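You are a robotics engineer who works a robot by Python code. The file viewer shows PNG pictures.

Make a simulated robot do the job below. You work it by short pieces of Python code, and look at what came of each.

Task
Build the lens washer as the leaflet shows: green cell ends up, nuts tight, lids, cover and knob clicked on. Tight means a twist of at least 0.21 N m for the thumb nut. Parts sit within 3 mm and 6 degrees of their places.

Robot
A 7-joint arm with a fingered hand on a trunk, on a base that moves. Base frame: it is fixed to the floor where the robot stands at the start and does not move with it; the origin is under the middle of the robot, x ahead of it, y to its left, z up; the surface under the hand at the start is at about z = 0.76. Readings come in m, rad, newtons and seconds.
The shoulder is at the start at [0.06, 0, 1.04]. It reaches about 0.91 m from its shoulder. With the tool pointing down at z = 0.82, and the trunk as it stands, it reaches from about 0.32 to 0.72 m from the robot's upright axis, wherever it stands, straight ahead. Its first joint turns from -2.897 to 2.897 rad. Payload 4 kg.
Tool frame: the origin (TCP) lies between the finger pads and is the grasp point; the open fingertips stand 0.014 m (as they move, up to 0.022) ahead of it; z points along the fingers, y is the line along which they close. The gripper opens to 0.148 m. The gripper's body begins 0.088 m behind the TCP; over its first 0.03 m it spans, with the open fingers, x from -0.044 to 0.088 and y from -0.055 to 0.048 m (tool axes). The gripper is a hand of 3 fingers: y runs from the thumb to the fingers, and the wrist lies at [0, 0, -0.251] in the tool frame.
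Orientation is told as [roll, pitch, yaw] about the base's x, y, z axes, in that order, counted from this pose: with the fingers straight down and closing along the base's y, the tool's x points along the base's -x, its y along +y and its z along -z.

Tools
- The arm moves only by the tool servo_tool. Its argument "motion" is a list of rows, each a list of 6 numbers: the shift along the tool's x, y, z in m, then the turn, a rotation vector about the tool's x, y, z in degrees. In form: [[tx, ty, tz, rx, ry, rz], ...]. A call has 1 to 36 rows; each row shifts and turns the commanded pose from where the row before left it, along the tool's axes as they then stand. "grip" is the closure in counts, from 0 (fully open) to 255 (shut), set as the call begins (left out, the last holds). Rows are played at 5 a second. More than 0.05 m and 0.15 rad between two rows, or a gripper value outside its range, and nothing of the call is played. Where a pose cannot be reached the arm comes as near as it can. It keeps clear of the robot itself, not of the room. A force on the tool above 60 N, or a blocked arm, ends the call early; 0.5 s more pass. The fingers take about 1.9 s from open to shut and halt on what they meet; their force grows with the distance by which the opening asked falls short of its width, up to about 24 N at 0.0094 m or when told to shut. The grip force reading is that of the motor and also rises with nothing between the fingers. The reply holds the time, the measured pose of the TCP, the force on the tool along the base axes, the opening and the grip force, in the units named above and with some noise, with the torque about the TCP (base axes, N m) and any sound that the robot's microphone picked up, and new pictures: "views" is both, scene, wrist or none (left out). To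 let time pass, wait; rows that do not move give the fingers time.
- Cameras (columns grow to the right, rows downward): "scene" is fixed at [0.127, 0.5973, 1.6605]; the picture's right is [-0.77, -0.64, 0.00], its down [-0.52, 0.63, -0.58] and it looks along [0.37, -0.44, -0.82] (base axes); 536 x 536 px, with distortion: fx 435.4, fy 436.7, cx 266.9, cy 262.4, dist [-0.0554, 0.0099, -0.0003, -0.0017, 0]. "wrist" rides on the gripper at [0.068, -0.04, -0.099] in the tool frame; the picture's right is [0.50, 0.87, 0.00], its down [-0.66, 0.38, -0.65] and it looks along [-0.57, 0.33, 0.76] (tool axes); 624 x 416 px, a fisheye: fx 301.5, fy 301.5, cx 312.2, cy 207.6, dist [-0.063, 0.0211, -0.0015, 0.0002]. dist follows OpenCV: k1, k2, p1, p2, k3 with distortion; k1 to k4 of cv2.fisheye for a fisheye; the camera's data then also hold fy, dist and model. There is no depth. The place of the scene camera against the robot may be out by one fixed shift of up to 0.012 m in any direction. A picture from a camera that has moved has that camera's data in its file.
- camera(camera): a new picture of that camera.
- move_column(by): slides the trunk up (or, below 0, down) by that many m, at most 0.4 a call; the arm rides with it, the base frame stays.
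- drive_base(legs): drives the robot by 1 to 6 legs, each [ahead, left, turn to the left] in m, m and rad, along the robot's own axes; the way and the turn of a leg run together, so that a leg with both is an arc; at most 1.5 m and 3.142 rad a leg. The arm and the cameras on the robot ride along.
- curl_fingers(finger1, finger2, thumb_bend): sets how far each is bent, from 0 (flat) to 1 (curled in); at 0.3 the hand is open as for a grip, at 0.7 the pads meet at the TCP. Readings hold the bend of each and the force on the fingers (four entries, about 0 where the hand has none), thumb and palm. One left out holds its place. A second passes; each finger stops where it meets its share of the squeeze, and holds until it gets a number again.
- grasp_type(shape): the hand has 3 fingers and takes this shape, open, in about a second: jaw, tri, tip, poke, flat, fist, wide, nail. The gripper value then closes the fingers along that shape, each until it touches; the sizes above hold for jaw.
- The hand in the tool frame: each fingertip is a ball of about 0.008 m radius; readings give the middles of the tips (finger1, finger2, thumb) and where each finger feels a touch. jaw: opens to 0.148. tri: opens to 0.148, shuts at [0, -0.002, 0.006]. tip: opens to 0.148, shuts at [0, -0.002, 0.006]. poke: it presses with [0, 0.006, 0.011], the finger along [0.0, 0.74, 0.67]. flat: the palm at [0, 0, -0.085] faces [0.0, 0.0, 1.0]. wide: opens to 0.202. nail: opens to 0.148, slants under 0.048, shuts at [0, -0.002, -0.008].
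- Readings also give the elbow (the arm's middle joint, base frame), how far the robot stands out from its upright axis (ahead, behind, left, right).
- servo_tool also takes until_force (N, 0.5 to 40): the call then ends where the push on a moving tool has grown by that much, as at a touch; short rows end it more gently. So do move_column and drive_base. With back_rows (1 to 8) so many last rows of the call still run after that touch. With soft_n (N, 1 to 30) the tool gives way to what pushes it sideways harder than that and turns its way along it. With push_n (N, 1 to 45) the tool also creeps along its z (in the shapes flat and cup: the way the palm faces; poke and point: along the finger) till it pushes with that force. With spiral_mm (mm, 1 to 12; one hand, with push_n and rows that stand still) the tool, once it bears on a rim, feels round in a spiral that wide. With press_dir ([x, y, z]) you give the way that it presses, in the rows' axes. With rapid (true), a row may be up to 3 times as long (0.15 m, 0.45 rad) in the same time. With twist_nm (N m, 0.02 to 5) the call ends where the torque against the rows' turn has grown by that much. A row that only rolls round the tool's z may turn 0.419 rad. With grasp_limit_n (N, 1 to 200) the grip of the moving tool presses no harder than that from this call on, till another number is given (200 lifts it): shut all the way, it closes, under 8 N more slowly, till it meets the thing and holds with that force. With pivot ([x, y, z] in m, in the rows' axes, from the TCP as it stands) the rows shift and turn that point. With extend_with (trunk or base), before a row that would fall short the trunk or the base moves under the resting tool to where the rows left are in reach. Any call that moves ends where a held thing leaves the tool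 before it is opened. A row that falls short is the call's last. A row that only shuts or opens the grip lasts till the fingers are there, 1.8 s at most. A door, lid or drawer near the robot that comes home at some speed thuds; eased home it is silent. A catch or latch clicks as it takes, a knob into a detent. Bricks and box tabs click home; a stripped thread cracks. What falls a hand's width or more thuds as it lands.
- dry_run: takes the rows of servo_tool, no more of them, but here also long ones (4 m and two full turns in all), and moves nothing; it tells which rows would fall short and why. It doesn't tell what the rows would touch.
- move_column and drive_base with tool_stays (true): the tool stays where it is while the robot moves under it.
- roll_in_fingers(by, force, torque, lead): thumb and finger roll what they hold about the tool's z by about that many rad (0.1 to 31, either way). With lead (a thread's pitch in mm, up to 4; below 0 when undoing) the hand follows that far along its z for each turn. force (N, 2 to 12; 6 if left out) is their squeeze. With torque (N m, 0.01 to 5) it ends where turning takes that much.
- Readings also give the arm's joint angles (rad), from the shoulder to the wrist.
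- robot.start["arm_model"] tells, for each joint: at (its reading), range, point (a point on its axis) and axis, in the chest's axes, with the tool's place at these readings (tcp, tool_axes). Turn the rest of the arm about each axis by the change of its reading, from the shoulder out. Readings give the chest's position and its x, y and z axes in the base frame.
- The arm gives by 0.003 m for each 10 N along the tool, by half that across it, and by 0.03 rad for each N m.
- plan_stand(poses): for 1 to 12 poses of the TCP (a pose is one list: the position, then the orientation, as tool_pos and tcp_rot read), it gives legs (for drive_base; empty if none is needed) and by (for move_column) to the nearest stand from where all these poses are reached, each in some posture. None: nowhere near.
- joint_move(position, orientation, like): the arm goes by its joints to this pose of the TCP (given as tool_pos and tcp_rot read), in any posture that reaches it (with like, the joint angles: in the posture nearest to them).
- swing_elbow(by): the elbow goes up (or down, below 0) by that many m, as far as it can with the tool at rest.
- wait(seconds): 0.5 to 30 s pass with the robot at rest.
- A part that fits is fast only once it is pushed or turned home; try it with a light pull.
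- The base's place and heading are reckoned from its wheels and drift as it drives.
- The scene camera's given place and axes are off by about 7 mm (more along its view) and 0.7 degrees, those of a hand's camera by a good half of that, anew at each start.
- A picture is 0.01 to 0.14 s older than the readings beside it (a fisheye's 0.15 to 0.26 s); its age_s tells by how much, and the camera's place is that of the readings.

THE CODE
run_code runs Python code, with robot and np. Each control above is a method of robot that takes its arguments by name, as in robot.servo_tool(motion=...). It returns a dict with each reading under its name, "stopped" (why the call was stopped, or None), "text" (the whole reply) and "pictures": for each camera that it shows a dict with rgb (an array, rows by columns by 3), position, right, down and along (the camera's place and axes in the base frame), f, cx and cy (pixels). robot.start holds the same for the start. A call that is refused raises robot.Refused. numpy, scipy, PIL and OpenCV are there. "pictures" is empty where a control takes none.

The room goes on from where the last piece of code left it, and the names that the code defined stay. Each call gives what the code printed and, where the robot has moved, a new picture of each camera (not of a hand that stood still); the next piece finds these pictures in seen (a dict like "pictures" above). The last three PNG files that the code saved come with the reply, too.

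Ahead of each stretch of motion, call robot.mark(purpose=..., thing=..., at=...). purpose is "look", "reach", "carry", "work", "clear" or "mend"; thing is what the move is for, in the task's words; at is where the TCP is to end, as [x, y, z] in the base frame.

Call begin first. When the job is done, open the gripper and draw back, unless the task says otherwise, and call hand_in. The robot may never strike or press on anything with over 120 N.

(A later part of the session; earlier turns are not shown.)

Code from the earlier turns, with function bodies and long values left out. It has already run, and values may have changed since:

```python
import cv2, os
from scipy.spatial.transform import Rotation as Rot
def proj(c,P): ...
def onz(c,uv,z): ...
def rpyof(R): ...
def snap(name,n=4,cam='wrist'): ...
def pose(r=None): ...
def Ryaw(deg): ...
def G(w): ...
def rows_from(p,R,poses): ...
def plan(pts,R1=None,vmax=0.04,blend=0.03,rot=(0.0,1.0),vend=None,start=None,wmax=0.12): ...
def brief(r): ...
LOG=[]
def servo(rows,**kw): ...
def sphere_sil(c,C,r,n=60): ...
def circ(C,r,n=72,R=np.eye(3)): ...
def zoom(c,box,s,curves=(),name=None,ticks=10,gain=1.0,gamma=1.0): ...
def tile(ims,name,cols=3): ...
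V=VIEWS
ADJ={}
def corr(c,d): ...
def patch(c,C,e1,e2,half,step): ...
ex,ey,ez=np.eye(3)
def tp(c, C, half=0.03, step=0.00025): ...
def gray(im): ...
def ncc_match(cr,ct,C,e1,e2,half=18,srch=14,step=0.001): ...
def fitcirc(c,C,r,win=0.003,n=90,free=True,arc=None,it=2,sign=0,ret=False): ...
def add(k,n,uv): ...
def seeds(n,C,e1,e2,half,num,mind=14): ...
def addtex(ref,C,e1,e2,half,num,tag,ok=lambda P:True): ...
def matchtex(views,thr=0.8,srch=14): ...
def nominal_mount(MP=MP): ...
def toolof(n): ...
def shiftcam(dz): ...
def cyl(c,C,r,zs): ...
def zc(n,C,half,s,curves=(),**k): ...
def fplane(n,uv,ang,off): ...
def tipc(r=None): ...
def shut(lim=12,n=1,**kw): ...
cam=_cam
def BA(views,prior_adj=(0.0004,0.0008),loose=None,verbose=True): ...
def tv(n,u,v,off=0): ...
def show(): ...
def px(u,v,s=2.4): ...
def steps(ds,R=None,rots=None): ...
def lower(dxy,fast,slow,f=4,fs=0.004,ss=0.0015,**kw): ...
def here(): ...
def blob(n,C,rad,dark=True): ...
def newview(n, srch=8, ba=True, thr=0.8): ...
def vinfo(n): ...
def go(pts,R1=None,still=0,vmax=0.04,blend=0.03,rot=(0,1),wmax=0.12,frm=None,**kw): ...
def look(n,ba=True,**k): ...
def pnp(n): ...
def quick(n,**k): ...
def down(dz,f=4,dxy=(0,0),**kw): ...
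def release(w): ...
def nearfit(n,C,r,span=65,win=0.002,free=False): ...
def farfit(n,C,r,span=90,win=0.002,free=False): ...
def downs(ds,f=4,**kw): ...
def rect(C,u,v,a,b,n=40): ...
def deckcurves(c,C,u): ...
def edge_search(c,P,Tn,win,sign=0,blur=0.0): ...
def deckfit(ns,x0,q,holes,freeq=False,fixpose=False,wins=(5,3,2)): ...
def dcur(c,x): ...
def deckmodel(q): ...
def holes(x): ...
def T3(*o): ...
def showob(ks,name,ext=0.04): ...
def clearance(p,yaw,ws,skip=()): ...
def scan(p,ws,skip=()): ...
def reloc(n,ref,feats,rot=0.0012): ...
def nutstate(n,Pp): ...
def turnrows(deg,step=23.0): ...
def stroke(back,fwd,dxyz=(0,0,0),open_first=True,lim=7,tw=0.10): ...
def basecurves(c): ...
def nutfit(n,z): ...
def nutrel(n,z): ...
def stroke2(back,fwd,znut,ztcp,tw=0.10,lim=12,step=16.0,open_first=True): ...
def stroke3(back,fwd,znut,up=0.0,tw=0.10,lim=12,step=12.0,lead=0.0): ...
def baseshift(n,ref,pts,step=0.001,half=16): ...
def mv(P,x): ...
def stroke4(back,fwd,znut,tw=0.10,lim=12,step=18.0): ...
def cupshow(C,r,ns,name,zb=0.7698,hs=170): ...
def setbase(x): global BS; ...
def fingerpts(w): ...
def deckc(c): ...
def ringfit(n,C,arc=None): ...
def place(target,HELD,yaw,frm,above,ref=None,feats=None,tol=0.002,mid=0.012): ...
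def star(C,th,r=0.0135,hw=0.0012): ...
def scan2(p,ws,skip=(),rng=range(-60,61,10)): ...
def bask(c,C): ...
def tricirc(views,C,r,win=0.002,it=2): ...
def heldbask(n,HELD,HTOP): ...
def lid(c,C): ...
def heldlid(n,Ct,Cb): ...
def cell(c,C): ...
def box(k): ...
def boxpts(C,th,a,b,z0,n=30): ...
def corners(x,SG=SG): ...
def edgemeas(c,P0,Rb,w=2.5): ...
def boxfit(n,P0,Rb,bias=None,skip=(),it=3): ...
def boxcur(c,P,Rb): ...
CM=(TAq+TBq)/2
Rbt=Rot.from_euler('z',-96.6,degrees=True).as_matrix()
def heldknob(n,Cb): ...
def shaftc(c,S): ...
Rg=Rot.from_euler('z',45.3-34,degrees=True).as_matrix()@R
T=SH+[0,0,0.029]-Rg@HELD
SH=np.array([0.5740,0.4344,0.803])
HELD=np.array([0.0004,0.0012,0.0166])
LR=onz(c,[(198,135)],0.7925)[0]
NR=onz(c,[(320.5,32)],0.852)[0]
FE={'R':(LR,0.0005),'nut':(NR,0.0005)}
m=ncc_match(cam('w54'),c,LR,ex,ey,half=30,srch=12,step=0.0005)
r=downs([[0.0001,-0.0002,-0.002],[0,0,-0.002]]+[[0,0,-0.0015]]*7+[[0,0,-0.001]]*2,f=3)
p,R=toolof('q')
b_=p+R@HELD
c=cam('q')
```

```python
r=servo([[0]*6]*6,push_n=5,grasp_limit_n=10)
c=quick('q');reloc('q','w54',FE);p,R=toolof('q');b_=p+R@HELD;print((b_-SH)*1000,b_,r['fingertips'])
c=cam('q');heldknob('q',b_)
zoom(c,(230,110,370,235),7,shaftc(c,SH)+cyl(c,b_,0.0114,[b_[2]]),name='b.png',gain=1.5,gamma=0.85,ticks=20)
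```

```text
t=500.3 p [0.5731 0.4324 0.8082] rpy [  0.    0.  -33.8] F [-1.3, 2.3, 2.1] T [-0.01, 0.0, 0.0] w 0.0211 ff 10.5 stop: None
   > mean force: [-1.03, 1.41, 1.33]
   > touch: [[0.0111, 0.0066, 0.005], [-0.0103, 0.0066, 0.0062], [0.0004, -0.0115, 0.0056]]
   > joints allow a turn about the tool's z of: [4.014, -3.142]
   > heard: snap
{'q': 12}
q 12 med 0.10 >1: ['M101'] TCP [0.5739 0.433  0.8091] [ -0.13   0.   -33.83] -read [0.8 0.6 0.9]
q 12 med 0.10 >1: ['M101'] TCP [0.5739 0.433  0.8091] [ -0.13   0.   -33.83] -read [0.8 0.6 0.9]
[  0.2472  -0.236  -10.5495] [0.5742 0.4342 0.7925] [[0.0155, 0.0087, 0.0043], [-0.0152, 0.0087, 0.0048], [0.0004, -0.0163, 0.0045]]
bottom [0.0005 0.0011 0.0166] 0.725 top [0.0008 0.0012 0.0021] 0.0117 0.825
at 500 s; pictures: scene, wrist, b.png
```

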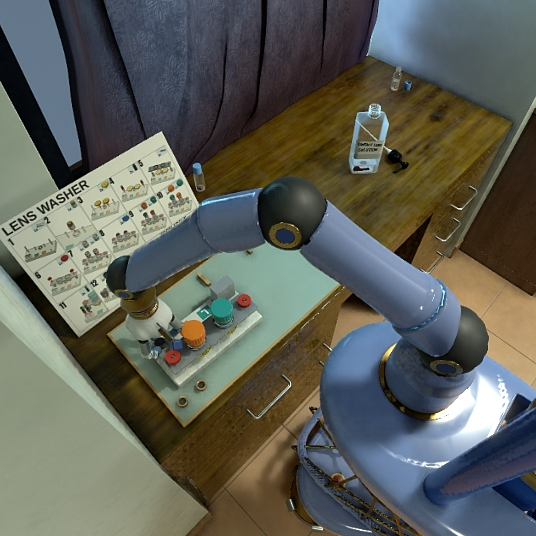

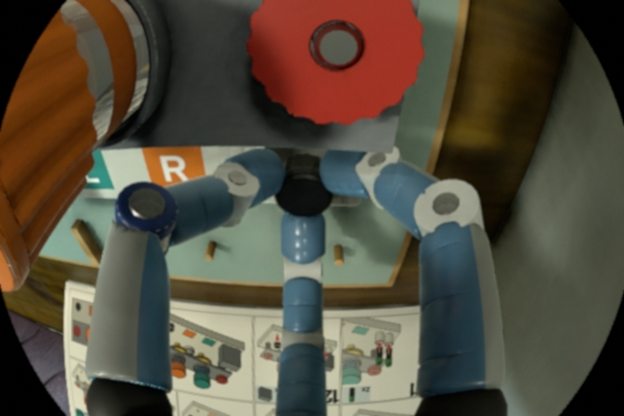

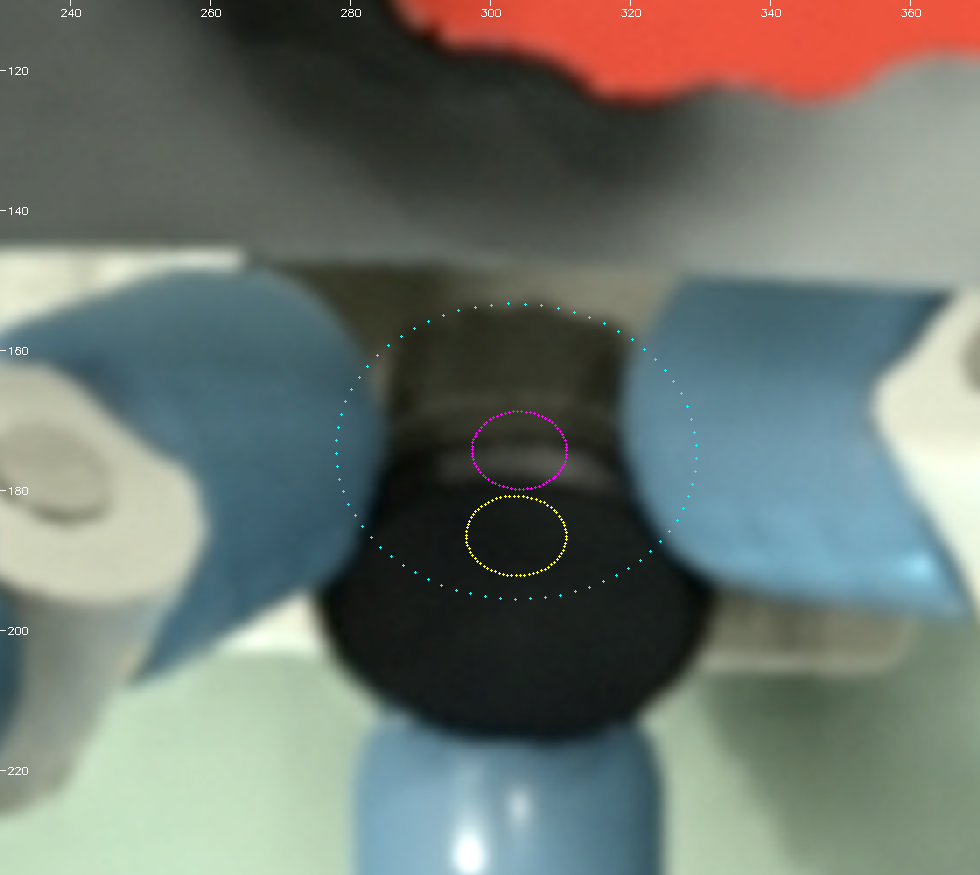

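```python
r=servo(steps([[0,0,0.0006]]*3,R)+[[0]*6]*3)
c=quick('q');p,R=toolof('q');print(p+R@HELD,r['fingertips']);heldknob('q',p+R@HELD)
```

```text
t=501.6 p [0.5732 0.4324 0.8082] rpy [  0.    0.  -33.8] F [-1.6, 2.4, 1.2] T [0.04, -0.01, 0.02] w 0.0211 ff 9.8 stop: None
   > mean force: [-1.9, 1.81, 1.69]
   > touch: [[0.0108, 0.0059, 0.0051], [-0.0104, 0.0063, 0.0063], [0.0, -0.0112, 0.005]]
   > joints allow a turn about the tool's z of: [4.014, -3.142]
{'q': 12}
q 12 med 0.10 >1: ['M101'] TCP [0.5738 0.4334 0.8085] [ -0.17   0.03 -33.82] -read [0.6 1.  0.3]
[0.5741 0.4345 0.7919] [[0.0155, 0.0087, 0.0043], [-0.0152, 0.0087, 0.0048], [0.0004, -0.0163, 0.0045]]
bottom [0.0006 0.0015 0.0166] 0.5 top [0.0007 0.001  0.0021] 0.0116 0.95
at 502 s; pictures: scene, wrist
```

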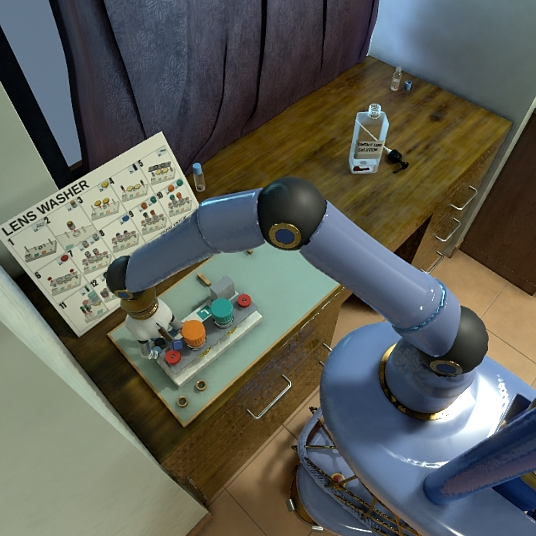

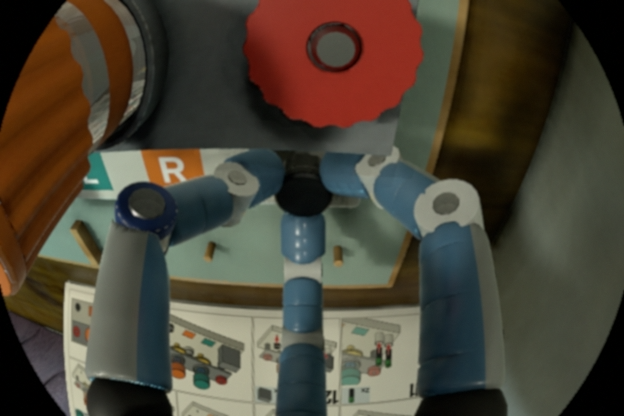

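```python
r=servo(steps([[0,0,0.0006]]*3,R)+[[0]*6]*3)
c=quick('q');p,R=toolof('q');print(p+R@HELD,r['fingertips']);heldknob('q',p+R@HELD)
```

```text
t=502.9 p [0.5733 0.4313 0.808 ] rpy [ -0.11   0.   -33.8 ] F [-0.7, 3.2, -3.0] T [0.0, -0.07, 0.02] w 0.021 ff 10.0 stop: None
   > mean force: [-0.36, 3.37, -3.56]
   > touch: [[0.012, 0.0075, 0.0053], [-0.0087, 0.0071, 0.0057], [0.0002, -0.0116, 0.0045]]
   > joints allow a turn about the tool's z of: [4.014, -3.142]
{'q': 12}
q 12 med 0.12 >1: ['M101'] TCP [0.5736 0.4331 0.8091] [ -0.17   0.01 -33.81] -read [0.3 1.8 1.1]
[0.5739 0.4343 0.7925] [[0.0155, 0.0087, 0.0043], [-0.0152, 0.0087, 0.0048], [0.0004, -0.0163, 0.0045]]
bottom [0.0007 0.0012 0.0166] 0.6 top [0.0016 0.0009 0.0021] 0.0117 0.875
at 503 s; pictures: scene, wrist
```

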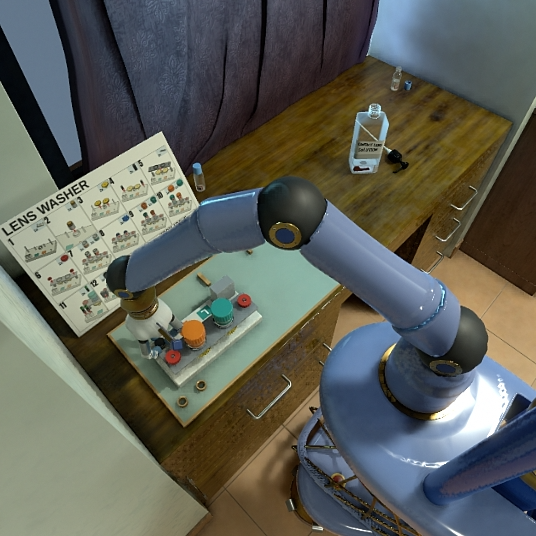

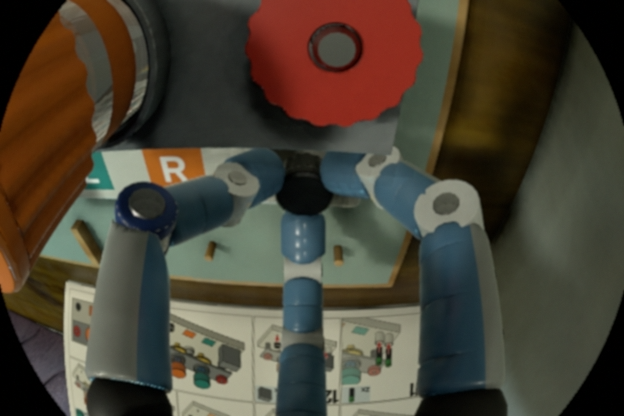

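```python
END=[0.455,0.33,1.0]
robot.mark(purpose='clear',thing='knob',at=END)
r=servo([[0]*6]*3+steps([[0,0,z] for z in(0.003,0.008,0.014,0.02,0.025,0.025,0.02)],R),grip=G(0.034))
p,R=here()
r=go([[p[0]-0.01,p[1]-0.01,0.97],END],Ryaw(-35),still=2,vmax=0.04,blend=0.04,grip=G(0.13))
c=look('w55');zoom(c,(120,20,520,300),3.5,name='a.png',ticks=0,gain=1.2)
c=snap('s14',8,'scene');ADJ['s14']=ADJ['s0'];zoom(cam('s14'),(120,255,290,430),6,name='b.png',ticks=0)
```

```text
t=506.6 p [0.574  0.4329 0.9252] rpy [  0.    0.  -33.8] F [-0.3, -0.3, 1.1] T [0.05, -0.01, 0.01] w 0.0345 ff 0.0 stop: None
   > joints allow a turn about the tool's z of: [4.014, -3.142]
t=508.6 p [0.4537 0.3275 1.0005] rpy [ -0.06   0.23 -34.84] F [0.4, 0.4, -0.5] T [0.0, -0.02, 0.02] w 0.1297 ff 0.0 stop: None
   > mean force: [-0.39, -0.26, 0.06]
   > joints allow a turn about the tool's z of: [3.491, -2.443]
{'w55': 130}
w55 130 med 0.05 >1: [] TCP [0.4554 0.3294 1.001 ] [  0.16   0.18 -34.79] -read [1.7 1.9 0.5]
at 509 s; pictures: scene, wrist, a.png, b.png
```

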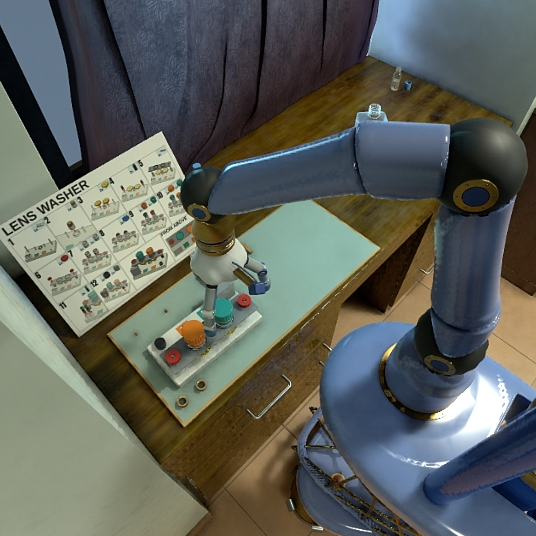

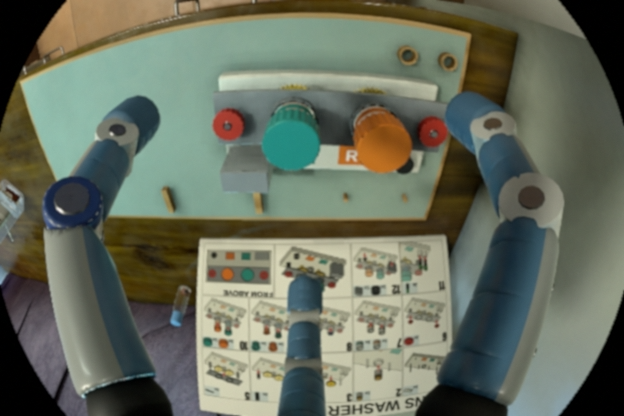

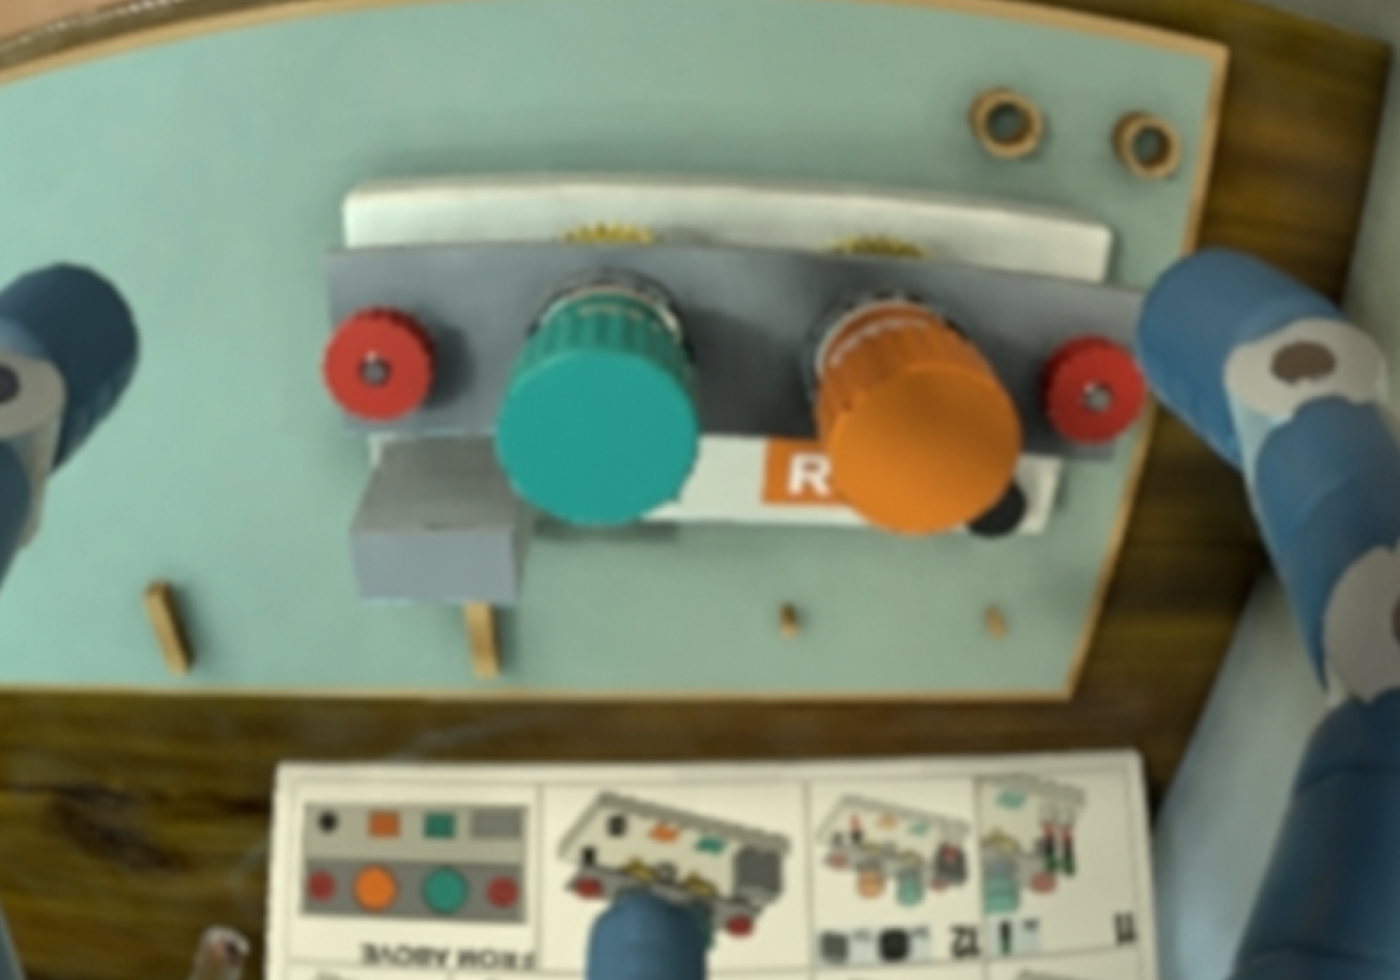

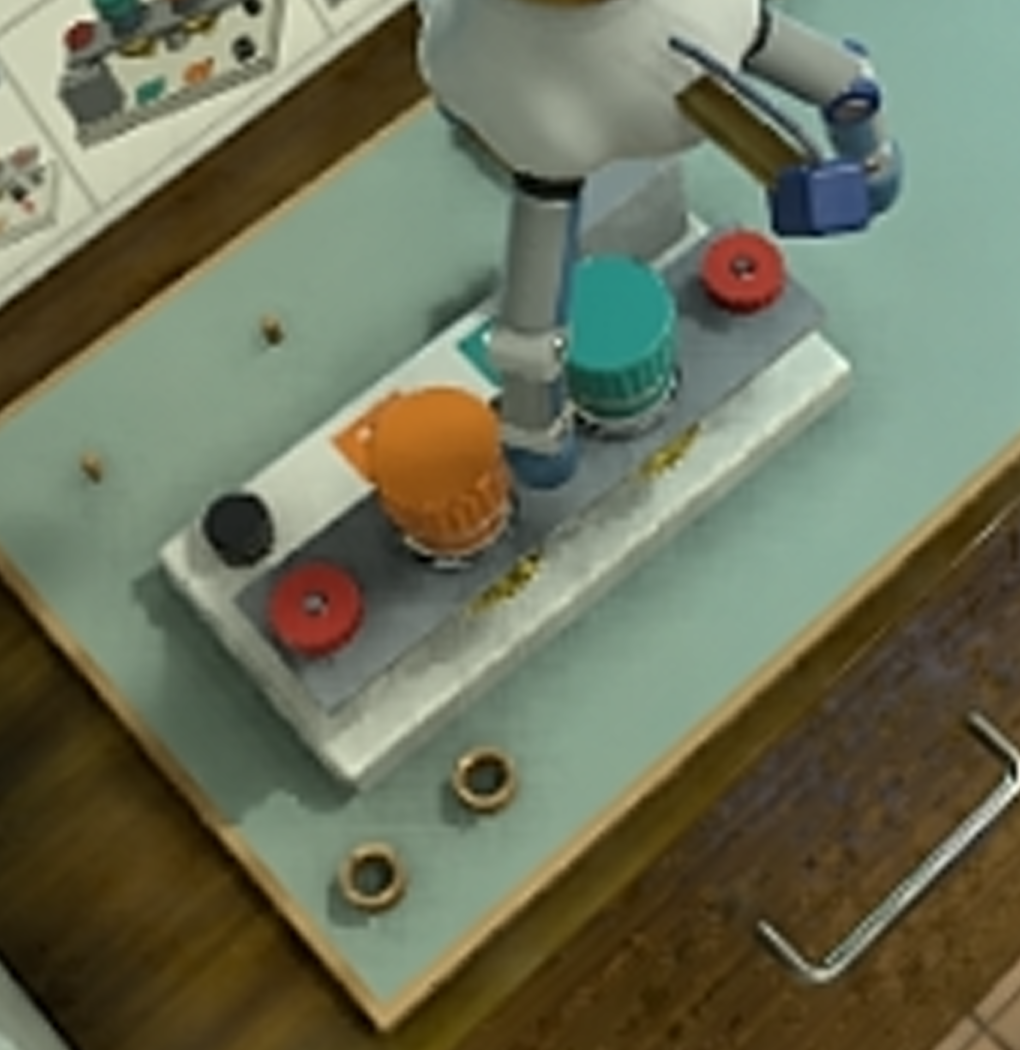

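```python
c=cam('w55')
nL=fitcirc(c,[0.4840,0.2552,0.852],0.0148,0.002);nR=fitcirc(c,[0.5068,0.4462,0.852],0.0148,0.002);print('nuts',nL,nR)
mid=(nL[0]+nR[0])/2;u=(nR[0]-nL[0])/np.linalg.norm(nR[0]-nL[0]);print('row',np.degrees(np.arctan2(u[1],u[0])))
for nm,s in(('teal',-1),('orange',1)):
    want=mid+s*0.037*u;want[2]=0.890;f=farfit('w55',want,0.0223,span=110,win=0.002,free=True);print(nm,((f[0]-want)*1000).round(1),round(f[1],4),f[2])
Pc=np.array([CM[0],CM[1],0.792])
zoom(c,(200,70,460,210),5.5,[boxcur(c,Pc,Rbt)]+cyl(c,SH,0.011,[0.807])+cyl(c,mid-0.037*u,0.0223,[0.890])+cyl(c,mid+0.037*u,0.0223,[0.890]),name='a.png',ticks=0,gain=1.2)
tile([cv2.resize(V[n]['rgb'],None,fx=1.4,fy=1.4,interpolation=cv2.INTER_CUBIC) for n in('s0','s14')],'b.png',2)
print('max force seen',max(np.linalg.norm(L['force']) for L in LOG))
```

```text
nuts (array([0.4849, 0.2559, 0.852 ]), np.float64(0.014627002211065715), np.float64(0.5222222222222223)) (array([0.5067, 0.4461, 0.852 ]), np.float64(0.01475015811801412), np.float64(0.5333333333333333))
row 83.46647876126151
teal [0.8 0.8 0. ] 0.0225 0.575
orange [0.3 1.4 0. ] 0.0228 0.675
max force seen 14.559532959542349
at 509 s; pictures: a.png, b.png
```

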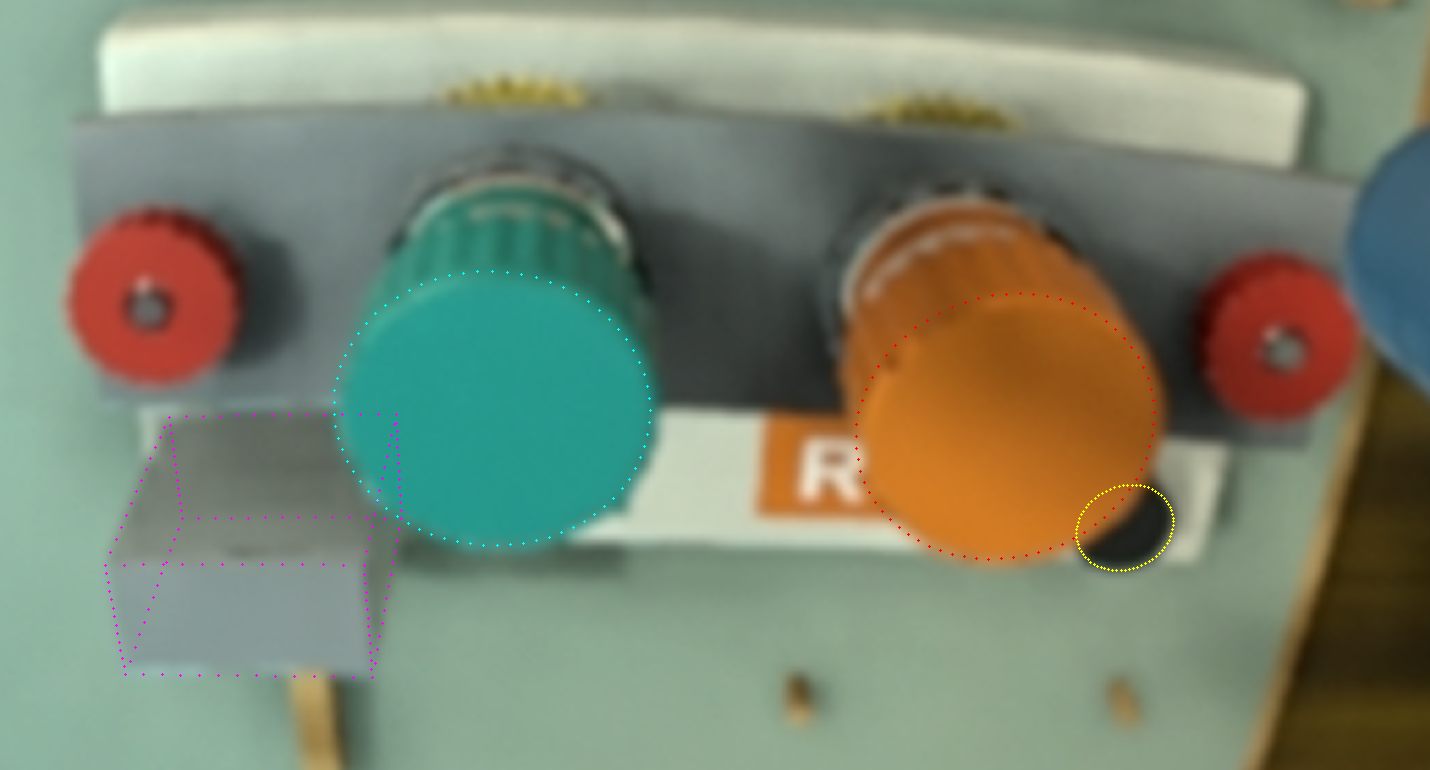

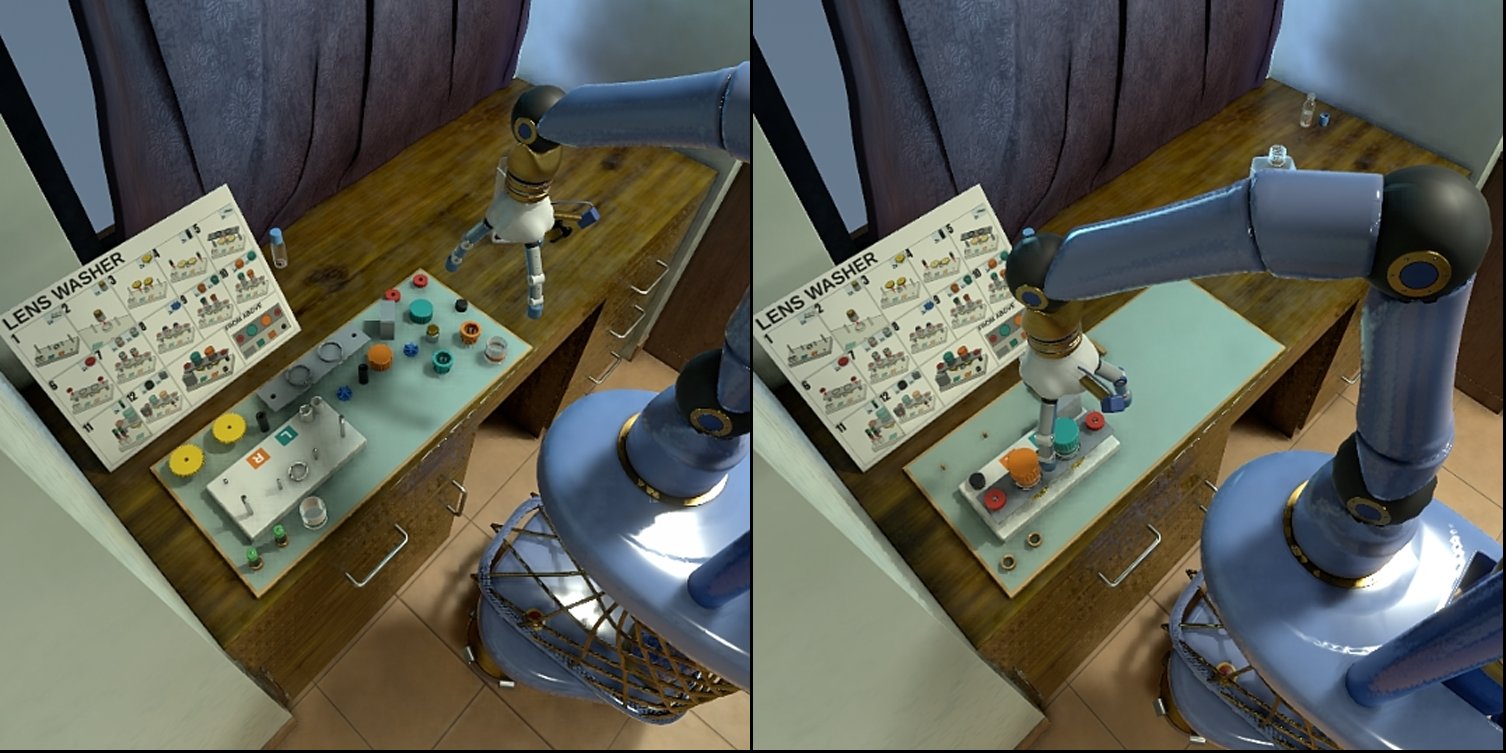

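Request:
hand_in()

```text
Handed in.
```

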